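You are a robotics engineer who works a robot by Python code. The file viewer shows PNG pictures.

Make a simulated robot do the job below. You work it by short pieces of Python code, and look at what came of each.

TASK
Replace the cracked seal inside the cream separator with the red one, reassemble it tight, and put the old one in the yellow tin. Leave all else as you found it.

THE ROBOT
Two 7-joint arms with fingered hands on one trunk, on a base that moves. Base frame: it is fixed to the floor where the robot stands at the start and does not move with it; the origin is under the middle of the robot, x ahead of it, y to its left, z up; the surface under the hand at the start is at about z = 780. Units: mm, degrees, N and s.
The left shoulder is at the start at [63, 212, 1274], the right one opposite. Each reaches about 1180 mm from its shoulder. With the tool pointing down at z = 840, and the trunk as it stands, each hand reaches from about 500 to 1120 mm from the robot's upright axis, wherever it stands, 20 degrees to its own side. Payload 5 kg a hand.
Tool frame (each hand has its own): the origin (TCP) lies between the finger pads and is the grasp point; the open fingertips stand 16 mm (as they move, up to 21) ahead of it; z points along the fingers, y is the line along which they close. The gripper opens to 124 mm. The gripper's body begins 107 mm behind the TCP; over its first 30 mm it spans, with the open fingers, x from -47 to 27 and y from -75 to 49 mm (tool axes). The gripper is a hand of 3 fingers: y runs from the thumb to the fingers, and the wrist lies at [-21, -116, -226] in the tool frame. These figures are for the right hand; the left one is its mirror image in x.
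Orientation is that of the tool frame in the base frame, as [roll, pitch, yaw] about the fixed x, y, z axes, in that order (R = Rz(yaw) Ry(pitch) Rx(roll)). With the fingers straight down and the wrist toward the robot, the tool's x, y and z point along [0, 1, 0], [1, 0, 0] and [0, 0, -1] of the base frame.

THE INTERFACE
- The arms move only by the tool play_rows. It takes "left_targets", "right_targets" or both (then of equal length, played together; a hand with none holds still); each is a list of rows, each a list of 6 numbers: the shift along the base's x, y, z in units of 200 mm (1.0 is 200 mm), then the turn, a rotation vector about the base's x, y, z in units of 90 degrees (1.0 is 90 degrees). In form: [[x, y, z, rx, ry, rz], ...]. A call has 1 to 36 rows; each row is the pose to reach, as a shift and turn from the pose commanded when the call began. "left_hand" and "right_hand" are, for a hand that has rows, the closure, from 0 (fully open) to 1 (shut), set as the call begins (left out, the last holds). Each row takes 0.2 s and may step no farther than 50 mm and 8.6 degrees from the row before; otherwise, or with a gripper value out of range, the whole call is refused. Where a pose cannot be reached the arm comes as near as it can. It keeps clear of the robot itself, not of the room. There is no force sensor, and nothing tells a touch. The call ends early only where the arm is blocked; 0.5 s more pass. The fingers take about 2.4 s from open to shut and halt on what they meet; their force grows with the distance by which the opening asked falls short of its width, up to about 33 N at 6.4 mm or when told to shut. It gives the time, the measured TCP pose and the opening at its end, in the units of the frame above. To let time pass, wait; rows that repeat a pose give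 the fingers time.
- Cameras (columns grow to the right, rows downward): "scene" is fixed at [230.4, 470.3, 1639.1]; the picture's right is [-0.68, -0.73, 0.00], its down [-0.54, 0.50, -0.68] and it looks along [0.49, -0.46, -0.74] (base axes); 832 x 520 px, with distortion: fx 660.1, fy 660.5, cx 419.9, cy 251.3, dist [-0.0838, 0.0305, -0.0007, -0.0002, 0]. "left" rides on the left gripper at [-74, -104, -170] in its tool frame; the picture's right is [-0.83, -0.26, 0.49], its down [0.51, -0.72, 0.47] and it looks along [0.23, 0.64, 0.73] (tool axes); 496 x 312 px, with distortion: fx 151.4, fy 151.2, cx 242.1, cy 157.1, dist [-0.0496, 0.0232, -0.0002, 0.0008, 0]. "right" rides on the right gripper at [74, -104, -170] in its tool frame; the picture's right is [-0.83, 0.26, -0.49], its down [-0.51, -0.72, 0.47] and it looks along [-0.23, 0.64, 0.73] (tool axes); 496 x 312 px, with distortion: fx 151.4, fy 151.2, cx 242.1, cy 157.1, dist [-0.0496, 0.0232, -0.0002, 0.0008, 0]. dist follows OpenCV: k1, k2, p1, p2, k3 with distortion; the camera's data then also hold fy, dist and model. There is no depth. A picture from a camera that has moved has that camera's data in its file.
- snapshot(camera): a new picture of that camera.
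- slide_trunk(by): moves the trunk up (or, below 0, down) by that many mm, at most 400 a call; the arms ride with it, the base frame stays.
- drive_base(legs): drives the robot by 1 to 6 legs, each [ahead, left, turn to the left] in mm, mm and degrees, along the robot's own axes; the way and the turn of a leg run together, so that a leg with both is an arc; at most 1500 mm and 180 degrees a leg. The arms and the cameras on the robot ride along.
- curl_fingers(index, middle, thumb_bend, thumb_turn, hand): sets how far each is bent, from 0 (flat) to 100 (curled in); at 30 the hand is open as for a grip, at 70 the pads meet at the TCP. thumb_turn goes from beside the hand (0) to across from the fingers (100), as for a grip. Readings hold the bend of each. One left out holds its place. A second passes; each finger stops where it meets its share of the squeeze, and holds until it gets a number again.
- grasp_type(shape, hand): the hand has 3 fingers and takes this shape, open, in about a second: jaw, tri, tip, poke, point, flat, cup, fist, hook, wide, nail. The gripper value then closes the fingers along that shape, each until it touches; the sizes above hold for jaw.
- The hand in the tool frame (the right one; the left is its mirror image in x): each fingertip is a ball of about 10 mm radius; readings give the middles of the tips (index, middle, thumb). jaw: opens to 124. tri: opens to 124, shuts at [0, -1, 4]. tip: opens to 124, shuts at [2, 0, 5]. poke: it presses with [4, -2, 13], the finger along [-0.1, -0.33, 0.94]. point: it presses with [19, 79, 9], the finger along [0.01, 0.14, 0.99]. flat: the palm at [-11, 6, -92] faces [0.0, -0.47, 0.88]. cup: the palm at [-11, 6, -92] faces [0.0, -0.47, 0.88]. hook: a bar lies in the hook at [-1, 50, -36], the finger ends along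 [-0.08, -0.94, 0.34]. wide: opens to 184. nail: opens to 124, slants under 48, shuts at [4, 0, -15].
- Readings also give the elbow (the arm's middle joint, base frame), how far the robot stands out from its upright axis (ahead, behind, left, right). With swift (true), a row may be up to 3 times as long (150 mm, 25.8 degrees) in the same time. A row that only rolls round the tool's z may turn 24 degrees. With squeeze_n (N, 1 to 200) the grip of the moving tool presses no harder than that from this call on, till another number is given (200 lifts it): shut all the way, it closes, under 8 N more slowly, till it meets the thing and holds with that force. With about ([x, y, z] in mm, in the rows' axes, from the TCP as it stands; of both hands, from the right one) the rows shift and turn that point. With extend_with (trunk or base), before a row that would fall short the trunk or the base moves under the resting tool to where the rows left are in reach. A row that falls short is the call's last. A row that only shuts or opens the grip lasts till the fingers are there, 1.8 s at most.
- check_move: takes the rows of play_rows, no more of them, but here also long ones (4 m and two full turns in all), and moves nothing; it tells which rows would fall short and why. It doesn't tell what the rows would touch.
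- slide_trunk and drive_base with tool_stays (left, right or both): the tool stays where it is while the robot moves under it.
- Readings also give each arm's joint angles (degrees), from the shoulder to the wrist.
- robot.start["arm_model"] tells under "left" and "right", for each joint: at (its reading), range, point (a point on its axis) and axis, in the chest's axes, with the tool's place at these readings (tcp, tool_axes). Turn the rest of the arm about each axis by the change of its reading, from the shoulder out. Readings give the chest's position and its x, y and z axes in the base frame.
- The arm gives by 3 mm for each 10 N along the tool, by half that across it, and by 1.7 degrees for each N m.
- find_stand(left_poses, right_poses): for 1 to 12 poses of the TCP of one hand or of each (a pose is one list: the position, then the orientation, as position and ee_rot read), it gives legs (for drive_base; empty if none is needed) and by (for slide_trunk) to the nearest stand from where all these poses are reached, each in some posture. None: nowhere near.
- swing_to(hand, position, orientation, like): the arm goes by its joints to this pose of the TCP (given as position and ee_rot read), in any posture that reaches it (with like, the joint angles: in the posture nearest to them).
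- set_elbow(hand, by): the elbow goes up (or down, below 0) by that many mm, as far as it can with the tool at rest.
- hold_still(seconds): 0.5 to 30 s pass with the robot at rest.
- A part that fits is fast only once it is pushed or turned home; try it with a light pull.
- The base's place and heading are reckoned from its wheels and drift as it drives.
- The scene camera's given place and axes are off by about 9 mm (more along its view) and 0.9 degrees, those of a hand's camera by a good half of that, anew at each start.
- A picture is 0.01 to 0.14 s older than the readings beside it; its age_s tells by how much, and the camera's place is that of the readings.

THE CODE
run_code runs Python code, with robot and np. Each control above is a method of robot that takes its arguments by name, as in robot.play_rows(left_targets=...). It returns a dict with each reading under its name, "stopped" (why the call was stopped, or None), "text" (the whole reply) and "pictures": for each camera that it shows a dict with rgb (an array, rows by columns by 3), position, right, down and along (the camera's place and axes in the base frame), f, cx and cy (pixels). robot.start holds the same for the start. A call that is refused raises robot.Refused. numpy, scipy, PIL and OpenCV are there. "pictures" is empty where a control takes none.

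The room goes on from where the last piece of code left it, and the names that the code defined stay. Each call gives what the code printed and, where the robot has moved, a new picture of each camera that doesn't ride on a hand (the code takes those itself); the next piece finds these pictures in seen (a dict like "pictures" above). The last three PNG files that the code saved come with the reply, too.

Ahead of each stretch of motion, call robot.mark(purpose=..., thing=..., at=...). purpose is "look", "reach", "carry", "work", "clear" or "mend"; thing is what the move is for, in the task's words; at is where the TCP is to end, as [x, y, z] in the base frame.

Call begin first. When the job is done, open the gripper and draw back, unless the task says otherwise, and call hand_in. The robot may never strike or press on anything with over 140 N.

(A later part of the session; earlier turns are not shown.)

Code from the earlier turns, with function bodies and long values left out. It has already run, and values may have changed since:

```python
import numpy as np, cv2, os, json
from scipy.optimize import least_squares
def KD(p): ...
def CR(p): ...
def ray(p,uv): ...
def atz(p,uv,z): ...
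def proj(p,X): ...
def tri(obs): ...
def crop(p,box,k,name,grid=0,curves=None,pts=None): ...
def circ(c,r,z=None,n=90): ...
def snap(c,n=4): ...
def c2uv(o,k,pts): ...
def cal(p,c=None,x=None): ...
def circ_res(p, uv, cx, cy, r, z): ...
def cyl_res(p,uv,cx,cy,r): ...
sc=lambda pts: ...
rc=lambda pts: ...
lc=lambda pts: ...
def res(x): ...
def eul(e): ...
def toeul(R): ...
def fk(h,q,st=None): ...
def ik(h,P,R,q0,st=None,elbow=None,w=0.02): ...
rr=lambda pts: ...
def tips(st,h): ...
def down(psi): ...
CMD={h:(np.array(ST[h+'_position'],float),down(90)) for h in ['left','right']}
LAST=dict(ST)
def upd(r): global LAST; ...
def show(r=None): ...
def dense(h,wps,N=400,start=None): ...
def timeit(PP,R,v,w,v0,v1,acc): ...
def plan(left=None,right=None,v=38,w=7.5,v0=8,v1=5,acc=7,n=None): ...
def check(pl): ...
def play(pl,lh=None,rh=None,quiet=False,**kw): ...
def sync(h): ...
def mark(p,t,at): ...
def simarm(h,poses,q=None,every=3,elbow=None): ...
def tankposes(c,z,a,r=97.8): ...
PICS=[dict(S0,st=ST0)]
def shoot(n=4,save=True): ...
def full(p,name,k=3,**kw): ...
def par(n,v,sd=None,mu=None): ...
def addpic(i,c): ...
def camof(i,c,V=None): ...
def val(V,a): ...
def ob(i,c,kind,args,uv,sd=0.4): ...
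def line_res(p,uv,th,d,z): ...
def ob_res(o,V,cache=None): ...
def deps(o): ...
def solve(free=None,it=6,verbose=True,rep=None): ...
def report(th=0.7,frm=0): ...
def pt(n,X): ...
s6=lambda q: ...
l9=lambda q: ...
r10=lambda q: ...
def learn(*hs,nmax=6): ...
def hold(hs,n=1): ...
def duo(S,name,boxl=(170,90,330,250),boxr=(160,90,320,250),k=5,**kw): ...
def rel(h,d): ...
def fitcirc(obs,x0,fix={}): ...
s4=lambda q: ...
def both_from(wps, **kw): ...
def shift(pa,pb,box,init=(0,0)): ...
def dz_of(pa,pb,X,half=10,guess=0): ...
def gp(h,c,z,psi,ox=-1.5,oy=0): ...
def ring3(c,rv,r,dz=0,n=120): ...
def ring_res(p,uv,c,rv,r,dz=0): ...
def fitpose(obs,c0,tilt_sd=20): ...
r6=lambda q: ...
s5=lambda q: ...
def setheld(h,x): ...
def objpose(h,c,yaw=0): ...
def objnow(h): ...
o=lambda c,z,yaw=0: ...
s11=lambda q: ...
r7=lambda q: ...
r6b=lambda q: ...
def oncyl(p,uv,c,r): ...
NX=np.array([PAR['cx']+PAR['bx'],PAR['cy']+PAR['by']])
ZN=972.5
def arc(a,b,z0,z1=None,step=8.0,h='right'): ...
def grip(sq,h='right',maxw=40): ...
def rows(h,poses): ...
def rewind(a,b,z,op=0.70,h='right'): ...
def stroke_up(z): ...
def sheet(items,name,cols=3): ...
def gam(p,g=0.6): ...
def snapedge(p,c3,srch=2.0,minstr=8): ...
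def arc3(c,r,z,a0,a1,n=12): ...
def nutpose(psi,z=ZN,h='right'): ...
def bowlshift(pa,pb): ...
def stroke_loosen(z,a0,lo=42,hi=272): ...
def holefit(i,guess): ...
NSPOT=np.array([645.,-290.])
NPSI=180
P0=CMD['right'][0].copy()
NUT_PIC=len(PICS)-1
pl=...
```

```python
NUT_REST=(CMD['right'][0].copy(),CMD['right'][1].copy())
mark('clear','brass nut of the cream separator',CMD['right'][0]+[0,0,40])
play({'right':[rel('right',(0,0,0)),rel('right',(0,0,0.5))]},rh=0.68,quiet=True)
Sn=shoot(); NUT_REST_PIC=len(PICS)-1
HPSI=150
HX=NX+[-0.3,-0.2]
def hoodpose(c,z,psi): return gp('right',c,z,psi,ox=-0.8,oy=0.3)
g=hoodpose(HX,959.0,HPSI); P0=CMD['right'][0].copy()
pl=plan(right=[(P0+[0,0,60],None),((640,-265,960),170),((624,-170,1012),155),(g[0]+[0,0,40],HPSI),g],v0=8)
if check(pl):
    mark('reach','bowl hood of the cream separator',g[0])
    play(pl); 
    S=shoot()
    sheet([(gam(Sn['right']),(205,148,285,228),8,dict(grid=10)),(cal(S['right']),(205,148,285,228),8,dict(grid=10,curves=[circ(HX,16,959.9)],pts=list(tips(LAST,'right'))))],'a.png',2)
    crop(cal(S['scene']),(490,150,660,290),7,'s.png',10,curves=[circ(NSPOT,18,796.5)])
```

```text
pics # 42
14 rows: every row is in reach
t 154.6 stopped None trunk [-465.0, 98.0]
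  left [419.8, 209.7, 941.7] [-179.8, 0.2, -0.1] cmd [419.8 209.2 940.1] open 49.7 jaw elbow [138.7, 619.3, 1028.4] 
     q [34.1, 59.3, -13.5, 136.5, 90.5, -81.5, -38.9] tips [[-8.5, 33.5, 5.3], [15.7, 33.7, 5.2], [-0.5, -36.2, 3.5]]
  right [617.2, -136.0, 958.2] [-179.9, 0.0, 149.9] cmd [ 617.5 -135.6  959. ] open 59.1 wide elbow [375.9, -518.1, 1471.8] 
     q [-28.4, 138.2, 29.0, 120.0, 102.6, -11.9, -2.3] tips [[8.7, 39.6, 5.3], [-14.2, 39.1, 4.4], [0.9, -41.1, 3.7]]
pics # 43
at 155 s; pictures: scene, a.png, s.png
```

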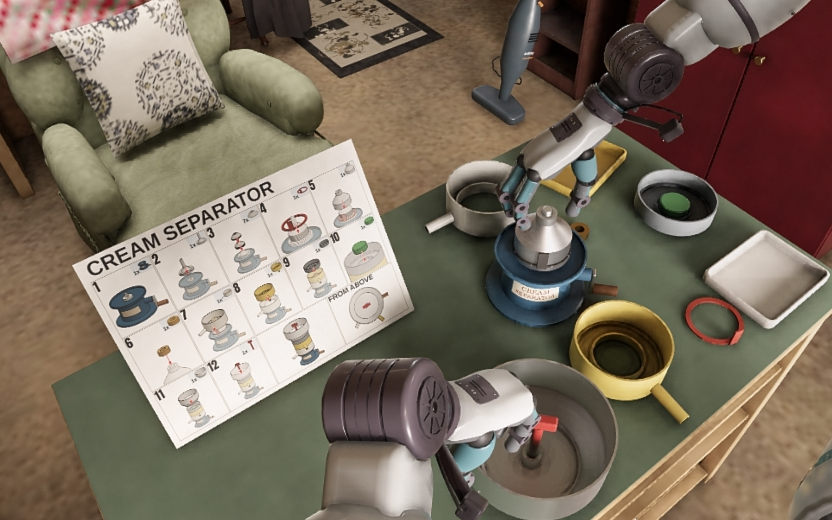

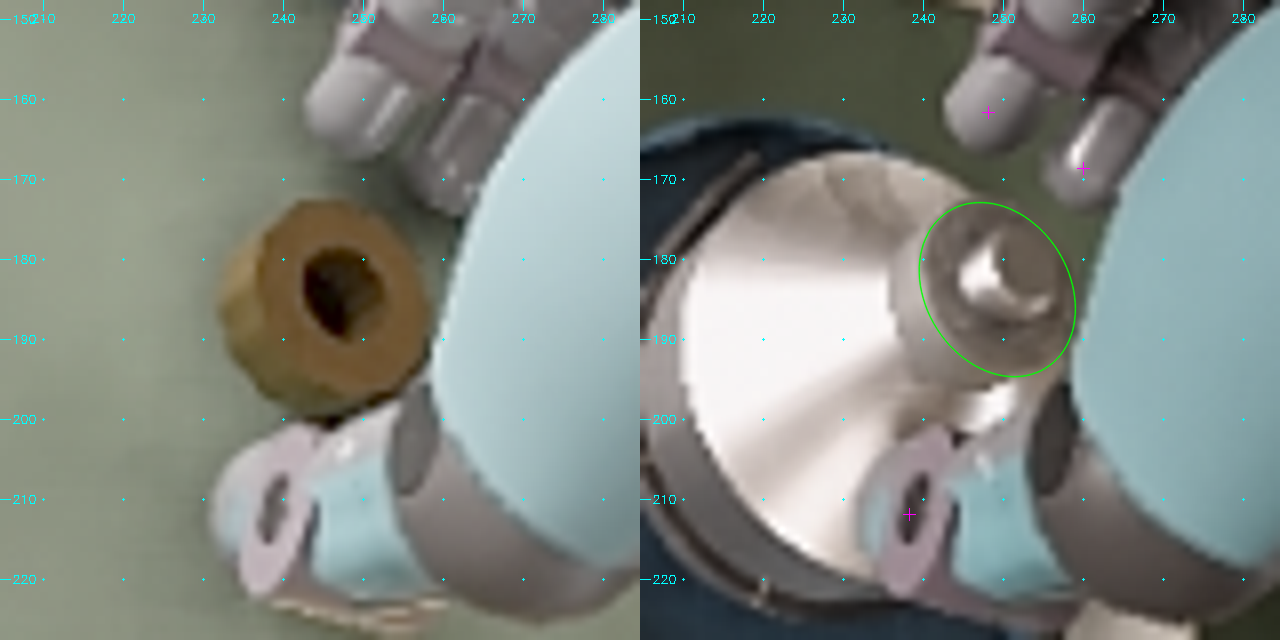

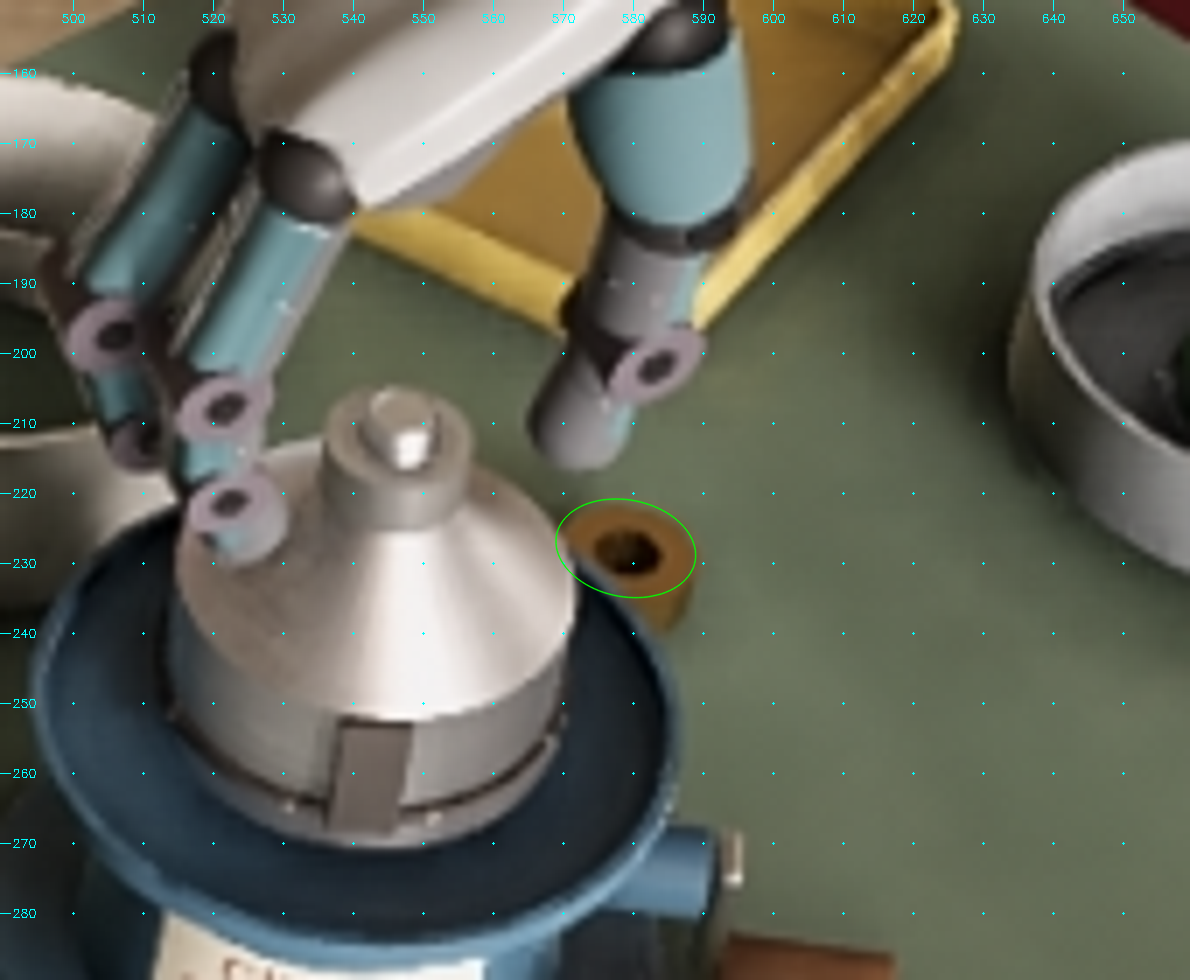

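```python
HOOD_OPEN_PIC=len(PICS)-1
grip(18,maxw=34); Sa=shoot(); HOOD_GRIP=(CMD['right'][0].copy(),CMD['right'][1].copy()); HOOD_PIC=len(PICS)-1
mark('carry','bowl hood of the cream separator',CMD['right'][0]+[0,0,95])
play(plan(right=[rel('right',(0,0,16))],v=6,v0=2,v1=5,acc=2))
S=shoot()
print(bowlshift(PICS[23],Sa))
sheet([(gam(q['right']),(195,148,285,238),7,dict(grid=10)) for q in (Sa,S)],'a.png',2)
crop(cal(S['scene']),(500,170,600,280),10,'s.png',10)
```

```text
gripped 22.0 [[8.8, 20.7, 5.1], [-16.2, 18.0, 4.5], [0.4, -24.2, 4.6]]
pics # 44
t 157.8 stopped None trunk [-465.0, 98.0]
  left [420.0, 209.4, 942.0] [-179.9, -0.1, -0.2] cmd [419.8 209.2 940.1] open 49.7 jaw elbow [141.2, 616.7, 1029.9] 
     q [33.6, 59.2, -13.7, 136.3, 90.2, -81.3, -39.2] tips [[-8.5, 33.5, 5.3], [15.7, 33.7, 5.2], [-0.5, -36.2, 3.5]]
  right [616.4, -137.2, 975.0] [-179.9, 0.0, 149.9] cmd [ 617.5 -135.6  975. ] open 19.7 wide elbow [366.0, -535.9, 1457.6] 
     q [-29.5, 134.9, 33.0, 120.3, 101.2, -16.5, -1.9] tips [[8.9, 18.7, 5.4], [-15.6, 16.7, 5.1], [0.3, -21.6, 3.4]]
pics # 45
[array([1.85, 0.06]), array([ 1.25, -0.12]), array([ 0.29, -0.03])]
at 158 s; pictures: scene, a.png, s.png
```

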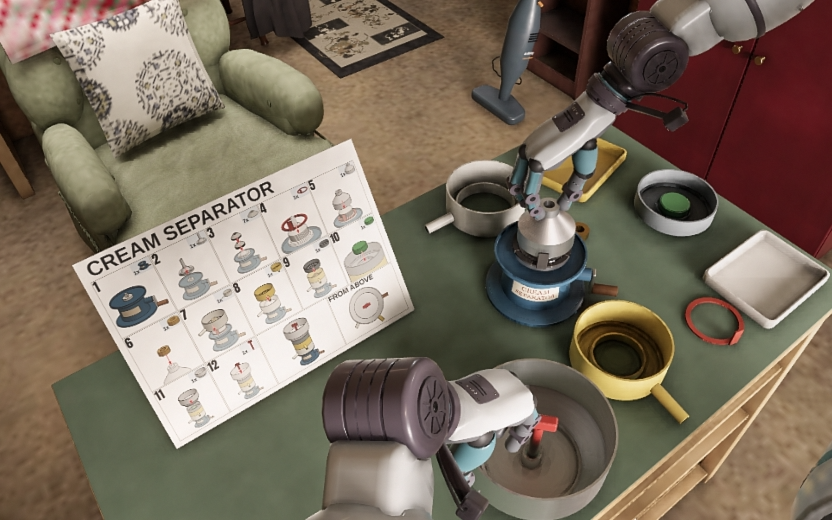

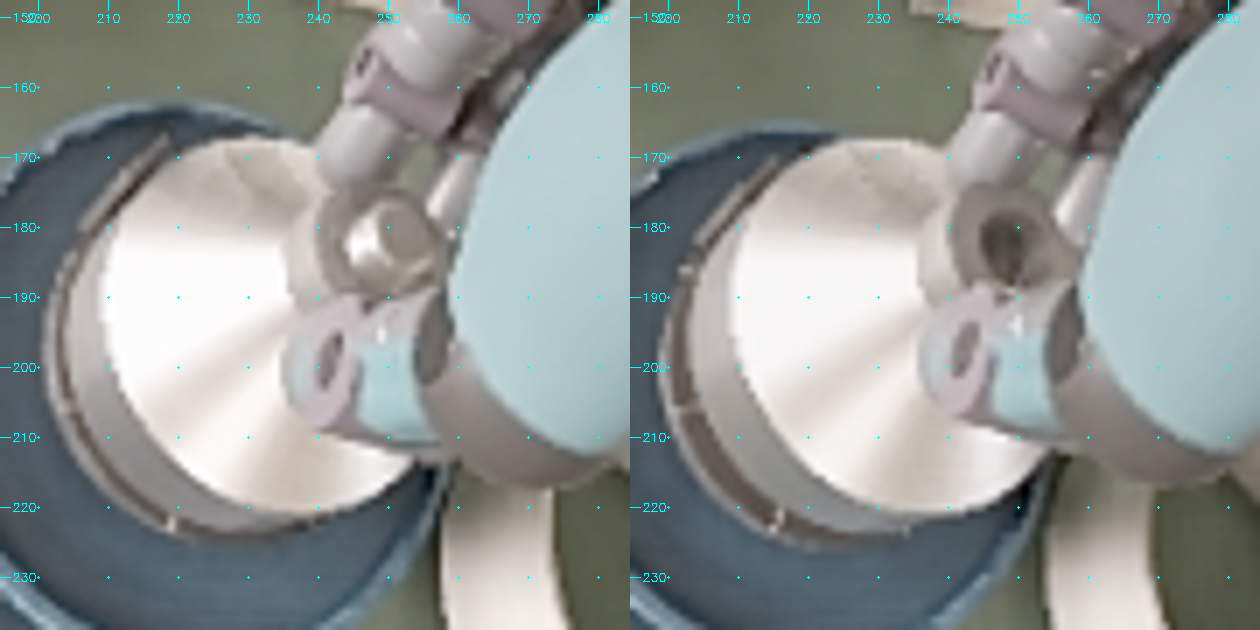

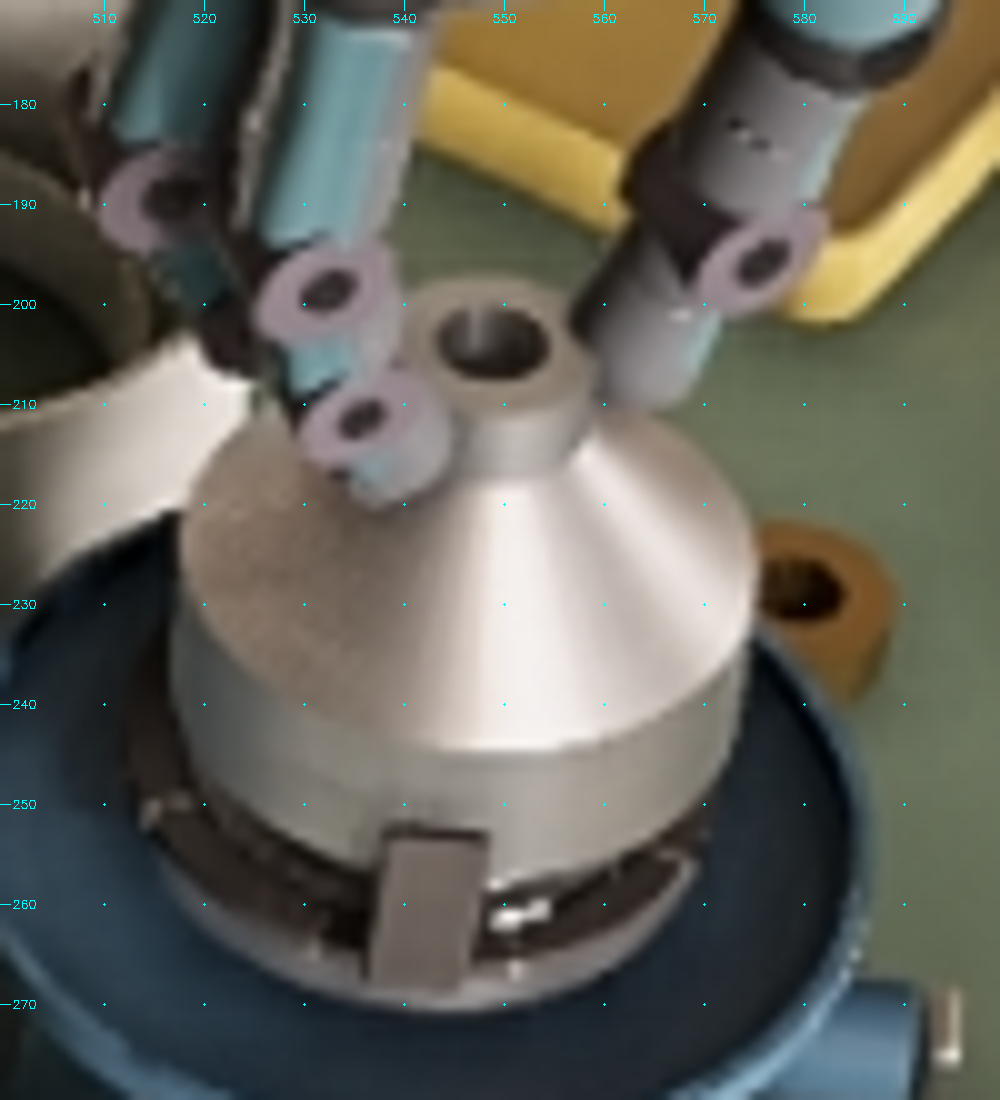

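```python
HSPOT=np.array([535.,-318.])
P0=CMD['right'][0].copy(); e=hoodpose(HSPOT,851.5,HPSI)
pl=plan(right=[(P0+[0,0,45],None),(P0+[0,0,78],None),((585,-210,1062),None),(np.r_[e[0][:2]+[4,10],990],None),(e[0]+[0,0,50],None),e],v=28,v0=6,v1=2,acc=4)
for P,R in pl['right']: print(P.round(0),end=' ')
if check(pl):
    mark('carry','bowl hood of the cream separator',e[0])
    play(pl)
    S=shoot(8)
    sheet([(gam(q['right']),(195,148,285,238),7,dict(grid=10)) for q in (PICS[45],S)],'a.png',2)
    crop(gam(cal(S['scene']),0.75),(490,190,600,295),11,'s.png',10)
```

```text
[ 618. -136.  983.] [ 618. -136.  995.] [ 618. -136. 1010.] [ 618. -136. 1030.] [ 617. -136. 1053.] [ 607. -160. 1059.] [ 596. -185. 1061.] [ 585. -210. 1062.] [ 573. -235. 1057.] [ 562. -257. 1046.] [ 552. -278. 1031.] [ 544. -296. 1012.] [ 538. -308.  988.] [ 536. -313.  961.] [ 535. -316.  934.] [ 534. -318.  911.] [ 534. -318.  891.] [ 534. -318.  875.] [ 534. -318.  863.] [ 534. -318.  856.] [ 534. -318.  852.] 21 rows: every row is in reach
t 162.4 stopped None trunk [-465.0, 98.0]
  left [420.1, 209.5, 942.1] [-179.9, -0.2, -0.2] cmd [419.8 209.2 940.1] open 49.7 jaw elbow [140.9, 617.8, 1033.6] 
     q [33.7, 59.2, -13.7, 136.3, 90.2, -81.3, -39.2] tips [[-8.5, 33.5, 5.3], [15.7, 33.7, 5.2], [-0.5, -36.2, 3.5]]
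  right [533.9, -317.0, 851.3] [-179.9, 0.0, 149.9] cmd [ 534.2 -317.9  851.5] open 20.6 wide elbow [215.7, -661.3, 1330.1] 
     q [-34.4, 107.6, 25.3, 120.3, 103.7, -21.5, -33.7] tips [[8.9, 18.7, 5.4], [-16.1, 17.0, 4.1], [0.9, -22.0, 3.3]]
pics # 46
at 162 s; pictures: scene, a.png, s.png
```

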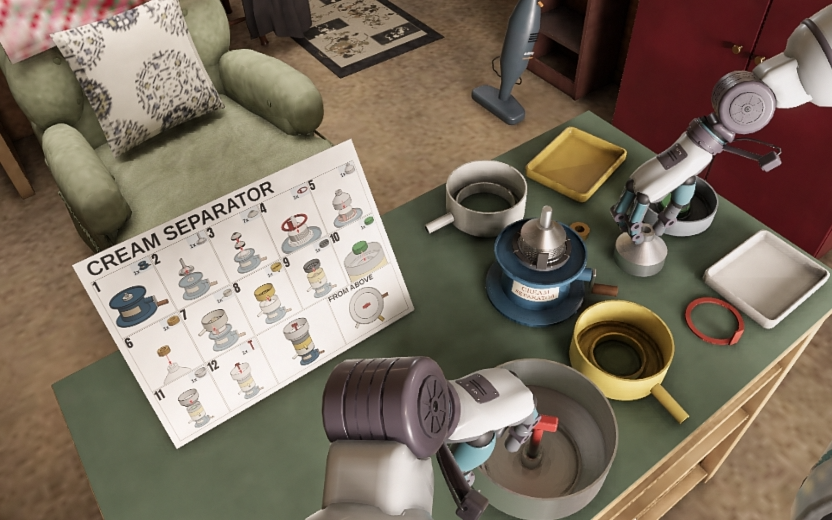

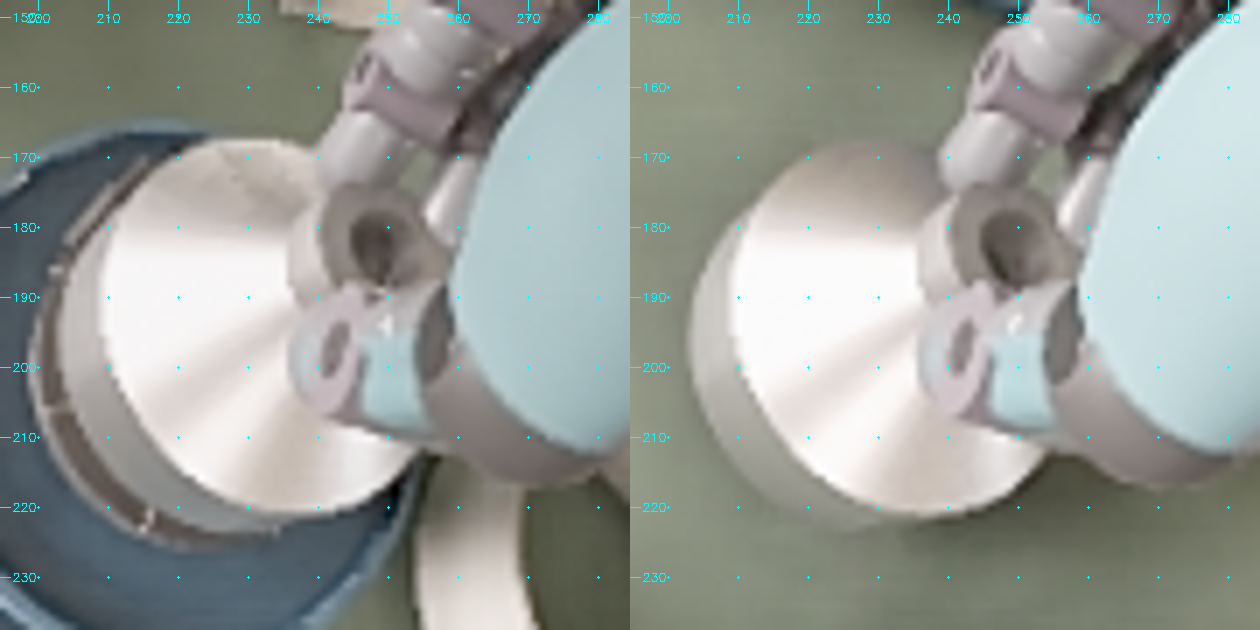

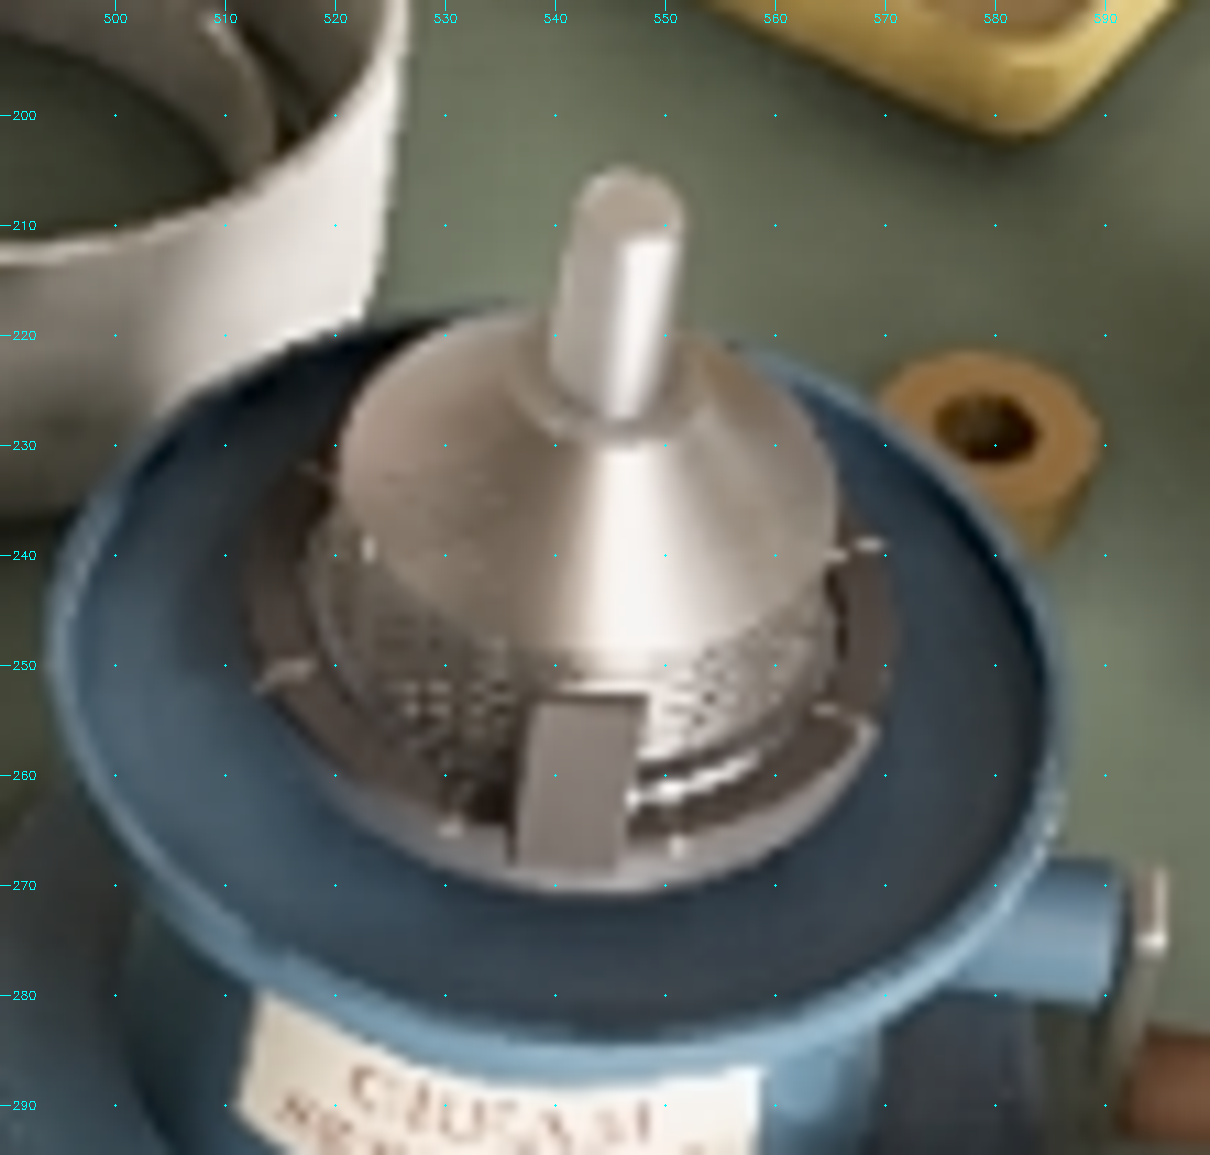

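```python
play({'right':[rel('right',(0,0,-1.5)),rel('right',(0,0,-3))]})
Sa=S;S=shoot(8)
print('hood',dz_of(Sa['scene'],S['scene'],np.r_[HSPOT+44*np.array([-.4,.9]),800],12,-1))
i=len(PICS)-1
p=camof(i,'scene'); q=lambda a:c2uv((490,190),11,a)
fx=dict(cx=NX[0],cy=NX[1])
print('disc top edge'); fitcirc([(p,q([(500,313),(400,355),(341,470),(390,565),(500,640),(620,660),(740,625),(820,555),(837,490),(790,395)]))],[0,0,37,912],fx)
print('disc centre ring'); fitcirc([(p,q([(512,370),(545,425),(610,447),(680,420),(700,385)]))],[0,0,13,938],fx)
print('tube top'); fitcirc([(p,q([(575,205),(628,167),(684,215),(640,240)]))],[0,0,8,966],fx)
print('seal top outer'); fitcirc([(p,q([(300,467),(250,560),(260,670),(340,765),(450,825),(680,838),(780,805),(865,728),(897,630),(880,545)]))],[0,0,48,888],fx)
print('seal top inner'); fitcirc([(p,q([(330,490),(303,580),(315,665),(380,745),(670,803),(750,775),(820,710),(848,630),(843,565)]))],[0,0,40,888],fx)
crop(gam(S['right'],0.75),(215,30,345,150),10,'r.png',10)
crop(gam(S['scene'],0.75),(675,285,755,355),14,'s.png',10)
full(S['left'],'l.png',grid=20)
```

```text
t 162.9 stopped None trunk [-465.0, 98.0]
  left [419.7, 209.7, 942.2] [-179.9, -0.2, -0.2] cmd [419.8 209.2 940.1] open 49.7 jaw elbow [140.9, 617.8, 1033.6] 
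     q [33.6, 59.2, -13.7, 136.3, 90.2, -81.3, -39.2] tips [[-8.5, 33.5, 5.3], [15.7, 33.7, 5.2], [-0.5, -36.2, 3.5]]
  right [533.6, -318.4, 850.5] [180.0, 0.1, 149.9] cmd [ 534.2 -317.9  848.5] open 20.7 wide elbow [215.7, -661.3, 1330.1] 
     q [-34.7, 107.7, 25.3, 120.3, 103.6, -21.2, -33.7] tips [[8.9, 18.1, 5.4], [-16.3, 15.7, 4.0], [0.9, -22.0, 3.3]]
pics # 47
hood (-1.3, array([-0.75,  0.29]), np.float32(0.997))
disc top edge
{'r': (np.float64(34.6), np.float64(0.3)), 'z': (np.float64(913.5), np.float64(0.4))} res [ 0.  -0.1 -0.3  0.2 -0.2 -0.3  0.5  0.3 -0.1  0.1]
disc centre ring
{'r': (np.float64(13.0), np.float64(0.4)), 'z': (np.float64(933.1), np.float64(0.8))} res [-0.1 -0.  -0.2  0.3 -0.1]
tube top
{'r': (np.float64(7.4), np.float64(0.4)), 'z': (np.float64(966.8), np.float64(0.6))} res [-0.5  0.   0.3  0.1]
seal top outer
{'r': (np.float64(46.7), np.float64(0.3)), 'z': (np.float64(887.2), np.float64(0.6))} res [ 0.4  0.3 -0.3 -0.3 -0.3  0.3  0.2  0.3 -0.1 -0.7]
seal top inner
{'r': (np.float64(39.8), np.float64(0.3)), 'z': (np.float64(887.7), np.float64(0.6))} res [ 0.   0.9  0.1 -0.4 -0.1 -0.1  0.2  0.  -0.7]
at 163 s; pictures: scene, r.png, s.png, l.png
```

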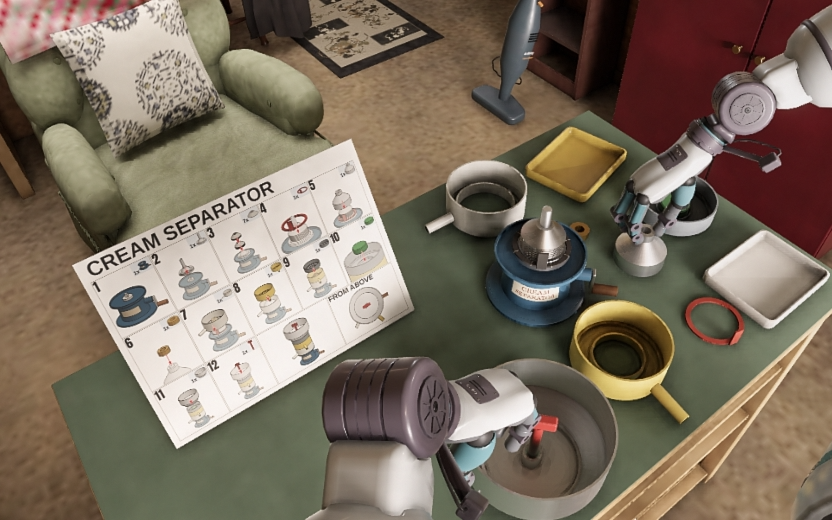

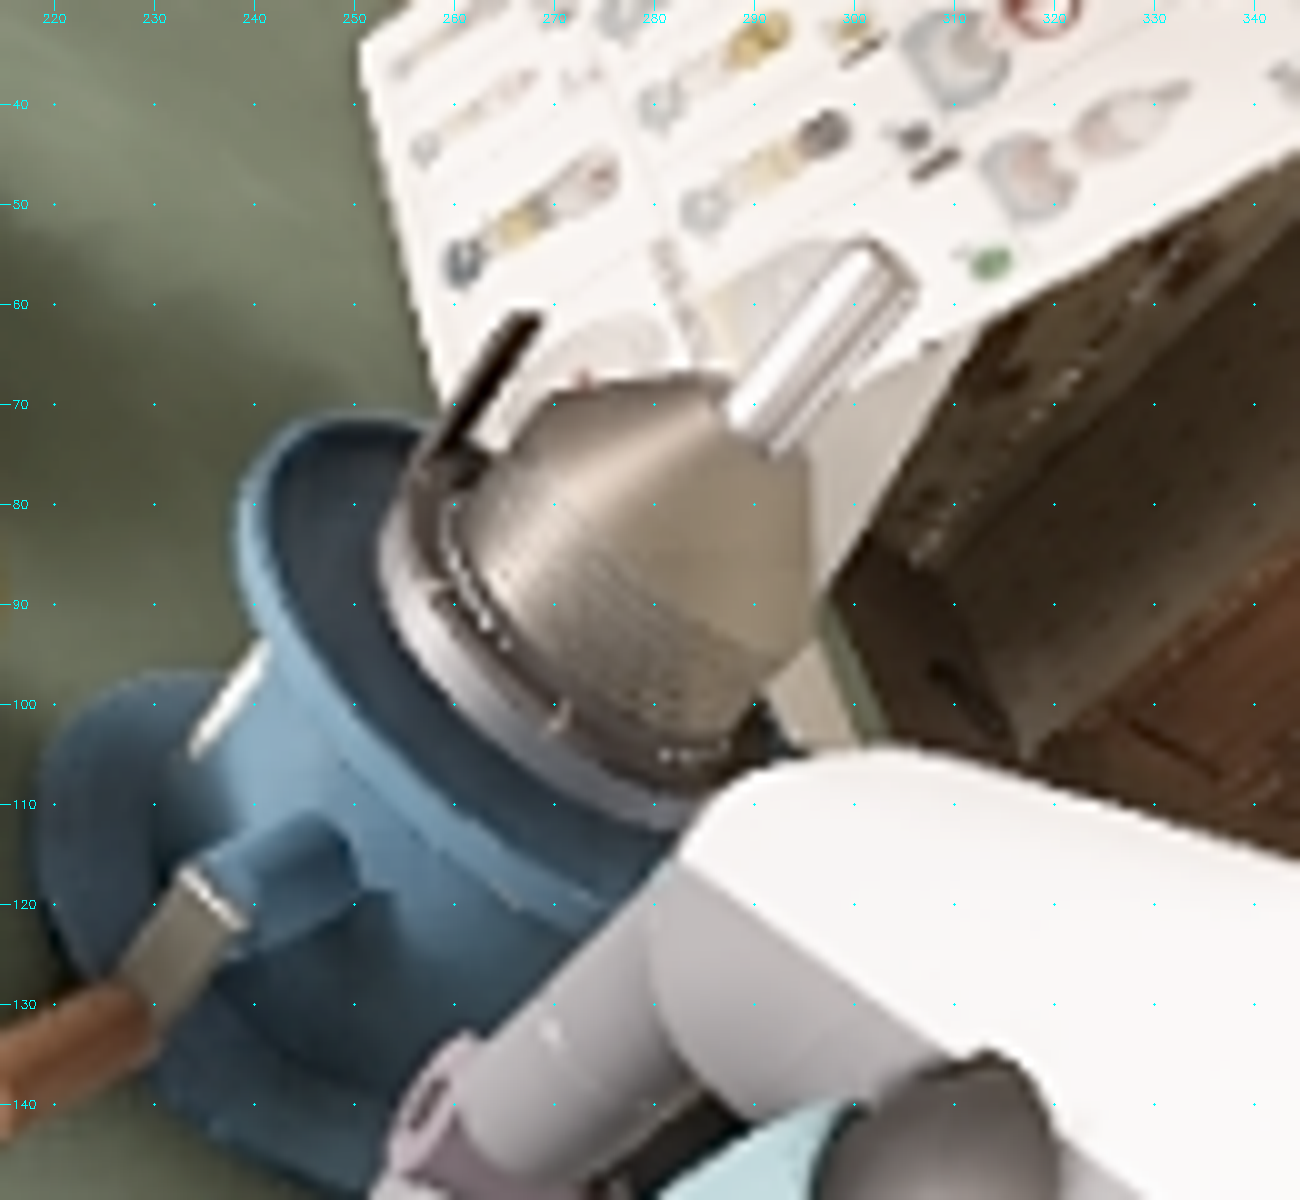

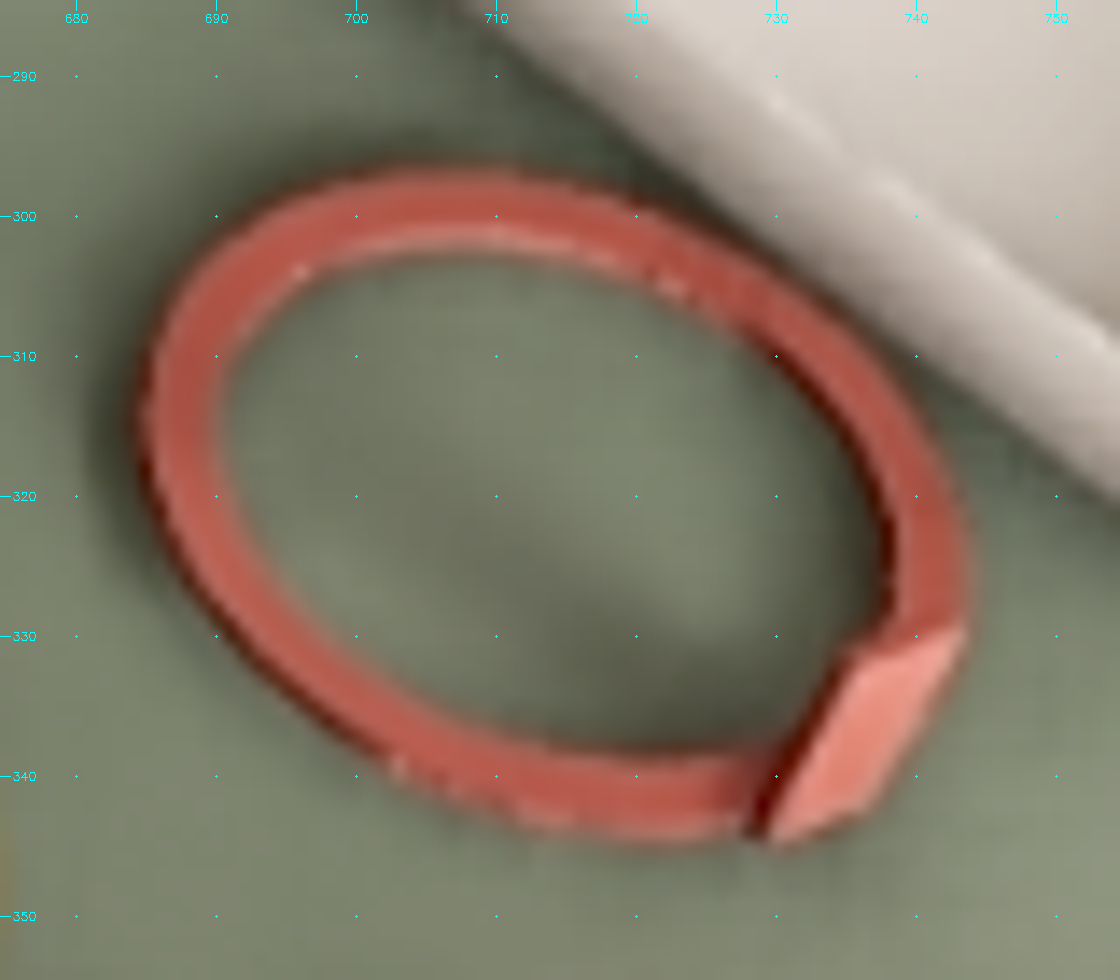

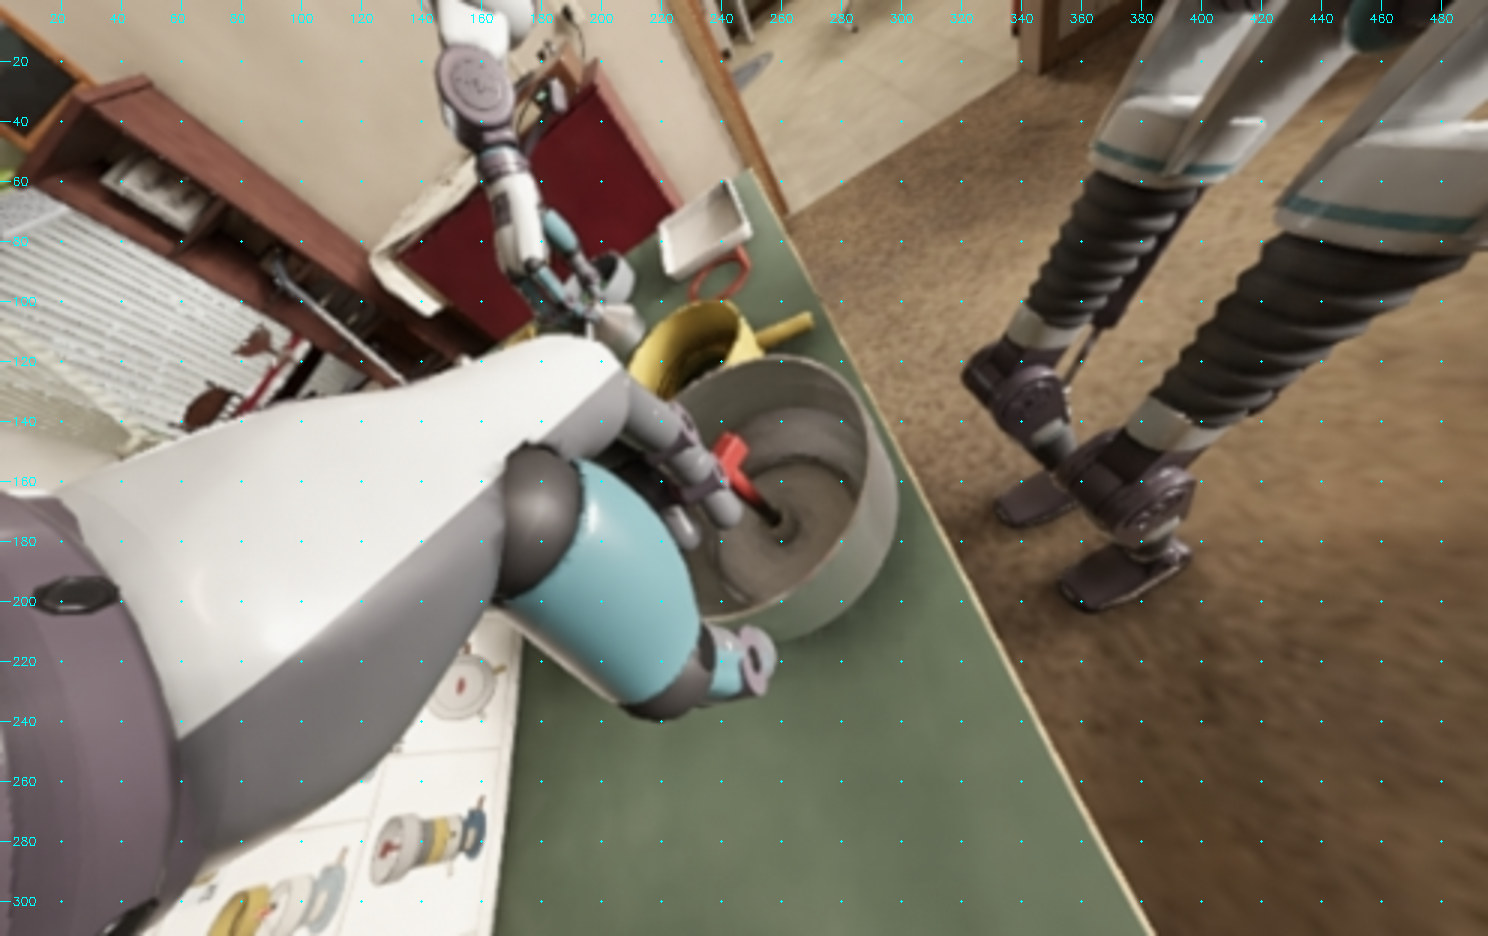

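```python
pr=camof(i,'right'); r10b=lambda a:c2uv((215,30),10,a)
X,e=tri([(p,q((589,696))),(pr,r10b((528,318)))]); print(X,e,np.hypot(*(X[:2]-NX)),np.degrees(np.arctan2(*(X[:2]-NX)[::-1])))
print('tube top',tri([(p,q((630,205))),(pr,r10b((892,268)))]))
for r_ in (47.5,48.5,49.5): print(r_,oncyl(p,q([(530,703),(648,706),(513,865),(620,870)]),NX,r_).tolist())
# red seal
s14=lambda a:c2uv((675,285),14,a)
p1=camof(1,'right')
sheet([(gam(PICS[1]['right'],0.8),(60,178,125,230),14,dict(grid=10)),(gam(PICS[1]['left'],0.8),(300,115,365,167),14,dict(grid=10))],'a.png',2)
a=fitcirc([(p,s14([(470,168),(300,205),(190,295),(145,420),(640,205),(830,315),(930,440),(972,570)]))],[366,-290,46.7,785],dict(z=785,r=46.7))
print(atz(p,s14([(770,845),(870,810)]),782),atz(p,s14([(855,660),(965,627)]),816))
sheet([(gam(PICS[j]['right'],0.8),(0,130,496,312),3,dict(grid=20)) for j in (18,47)],'b.png',1)
```

```text
[588.57078926 -97.7634834  919.69299221] [array([0.1, 0.2]), array([ 0.1, -0. ])] 48.31545545751039 128.52502544333032
tube top (array([ 618.98844263, -135.16659976,  966.51721511]), [array([0., 0.]), array([ 0., -0.])])
47.5 [[119.1, 916.0], [138.4, 917.4], [120.6, 882.8], [138.6, 883.4]]
48.5 [[119.2, 917.1], [138.1, 918.5], [120.6, 883.9], [138.2, 884.6]]
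49.5 [[119.3, 918.2], [137.7, 919.6], [120.7, 885.0], [137.9, 885.7]]
{'cx': (np.float64(365.3), np.float64(0.4)), 'cy': (np.float64(-290.8), np.float64(0.5))} res [-0.4  0.2  0.3 -0.6 -0.1 -0.   0.1 -0.2]
[[ 322.14485681 -264.96878109  782.        ]
 [ 316.3958354  -277.5273899   782.        ]] [[ 323.87099331 -264.99617554  816.        ]
 [ 317.32642654 -277.92106516  816.        ]]
at 163 s; pictures: a.png, b.png
```

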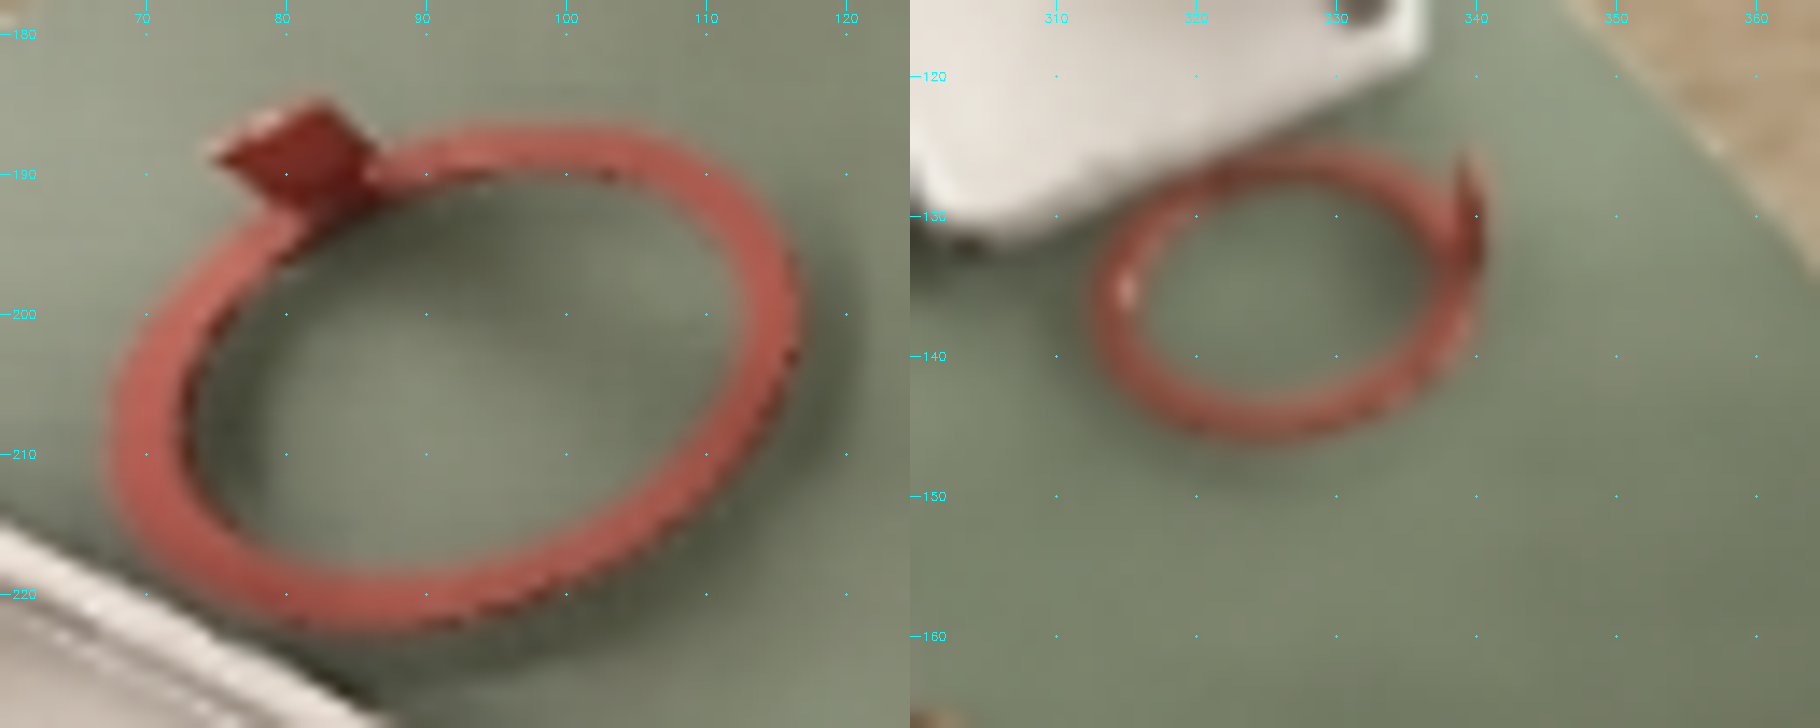

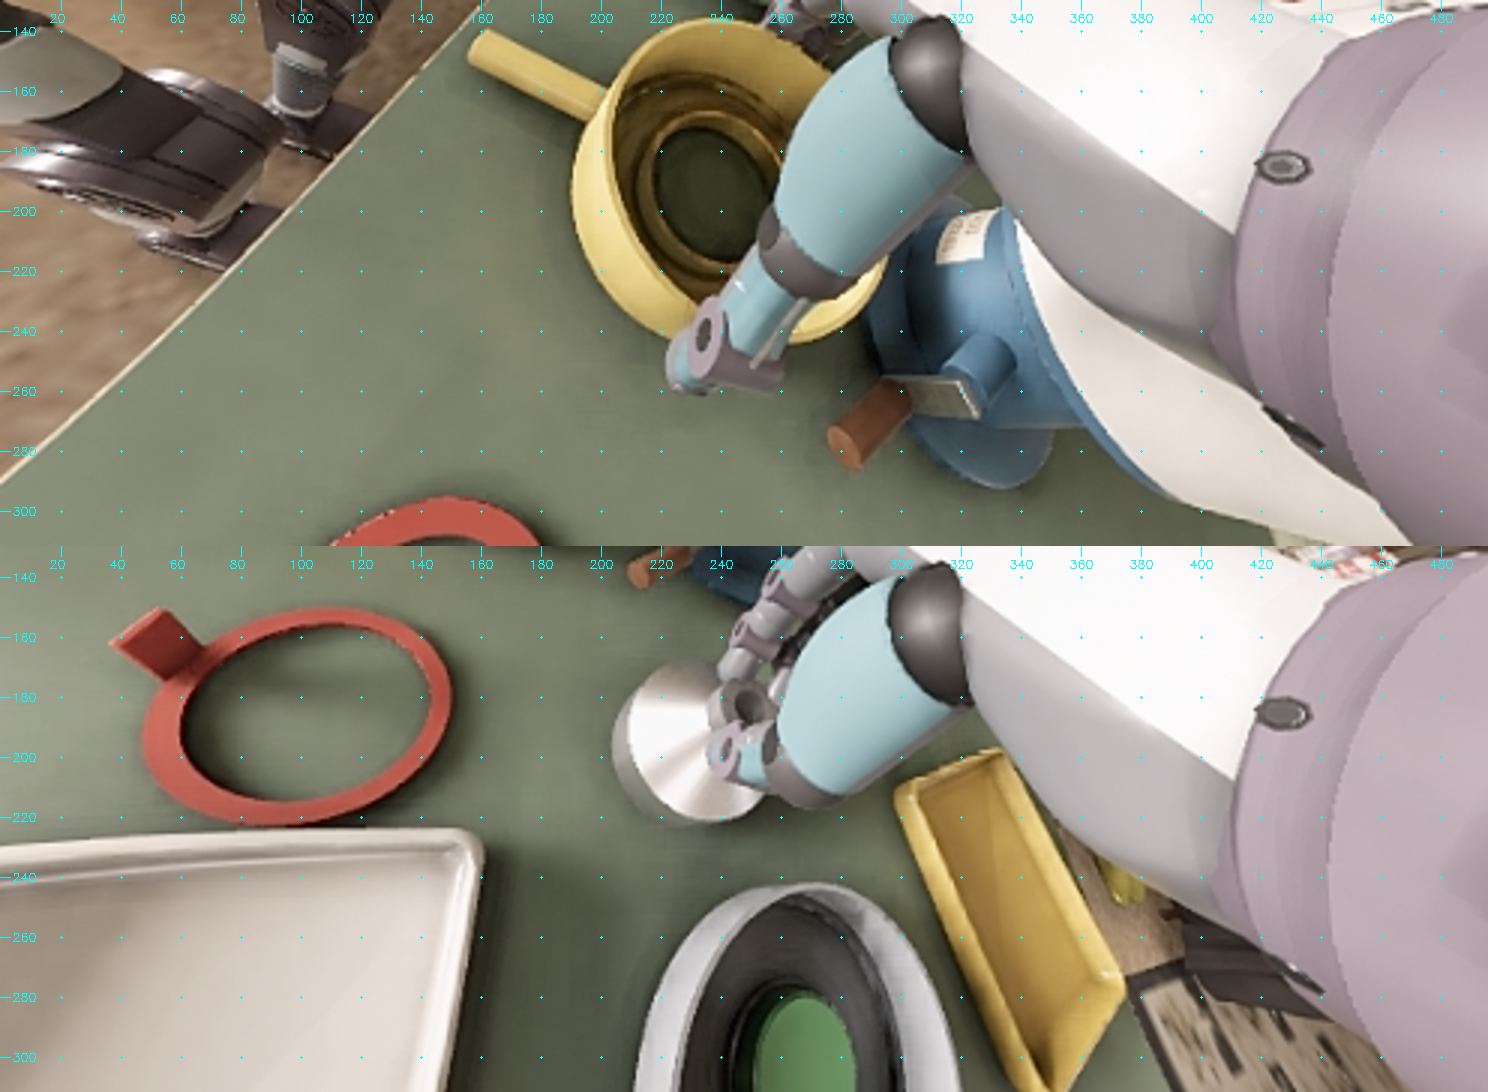

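```python
HOOD_REST=(CMD['right'][0]+[0,0,2],CMD['right'][1].copy())
mark('clear','bowl hood of the cream separator',CMD['right'][0]+[0,0,40])
play({'right':[rel('right',(0,0,1)),rel('right',(0,0,2))]},rh=0.66,quiet=True)
Sn=shoot(); HOOD_REST_PIC=len(PICS)-1
TPHI=128.6; TAB=np.array([588.6,-97.6])
P0=CMD['right'][0].copy()
def tabpose(c,z,psi,ox=2.0,oy=0): return gp('right',c,z,psi,ox=ox,oy=oy)
g=tabpose(TAB,975,TPHI)
pl=plan(right=[(P0+[0,0,45],None),((535,-230,965),142),((555,-130,990),132),g],v0=8)
if check(pl):
    mark('reach','cracked seal',tabpose(TAB,913,TPHI)[0])
    play(pl,quiet=True)
    upd(robot.grasp_type(shape='tip',hand='right')); show(); print(LAST['right_bend'])
    S=shoot()
    crop(cal(S['right']),(180,110,320,260),7,'r.png',10,pts=list(tips(LAST,'right'))+[np.r_[TAB,919.7]])
    crop(cal(S['scene']),(470,130,680,300),6,'s.png',20,pts=list(tips(LAST,'right')))
```

```text
pics # 48
13 rows: every row is in reach
t 168.3 stopped None trunk [-465.0, 98.0]
  left [420.0, 209.5, 942.1] [-179.9, -0.2, -0.2] cmd [419.8 209.2 940.1] open 49.7 jaw elbow [138.0, 620.0, 1032.3] 
     q [33.7, 59.2, -13.7, 136.4, 90.3, -81.4, -39.1] tips [[-8.5, 33.5, 5.3], [15.7, 33.7, 5.2], [-0.5, -36.2, 3.5]]
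  right [588.5, -100.0, 977.0] [179.6, -0.1, 128.7] cmd [589.8 -99.2 975. ] open 111.6 tip elbow [370.2, -554.7, 1407.4] 
     q [-37.9, 131.1, 46.3, 130.1, 53.8, -35.9, 60.6] tips [[0.7, 70.0, 2.6], [-13.6, -5.2, -51.2], [-0.2, -71.2, 1.5]]
[31.0, 90.0, 34.0, 98.0]
pics # 49
at 169 s; pictures: scene, r.png, s.png
```

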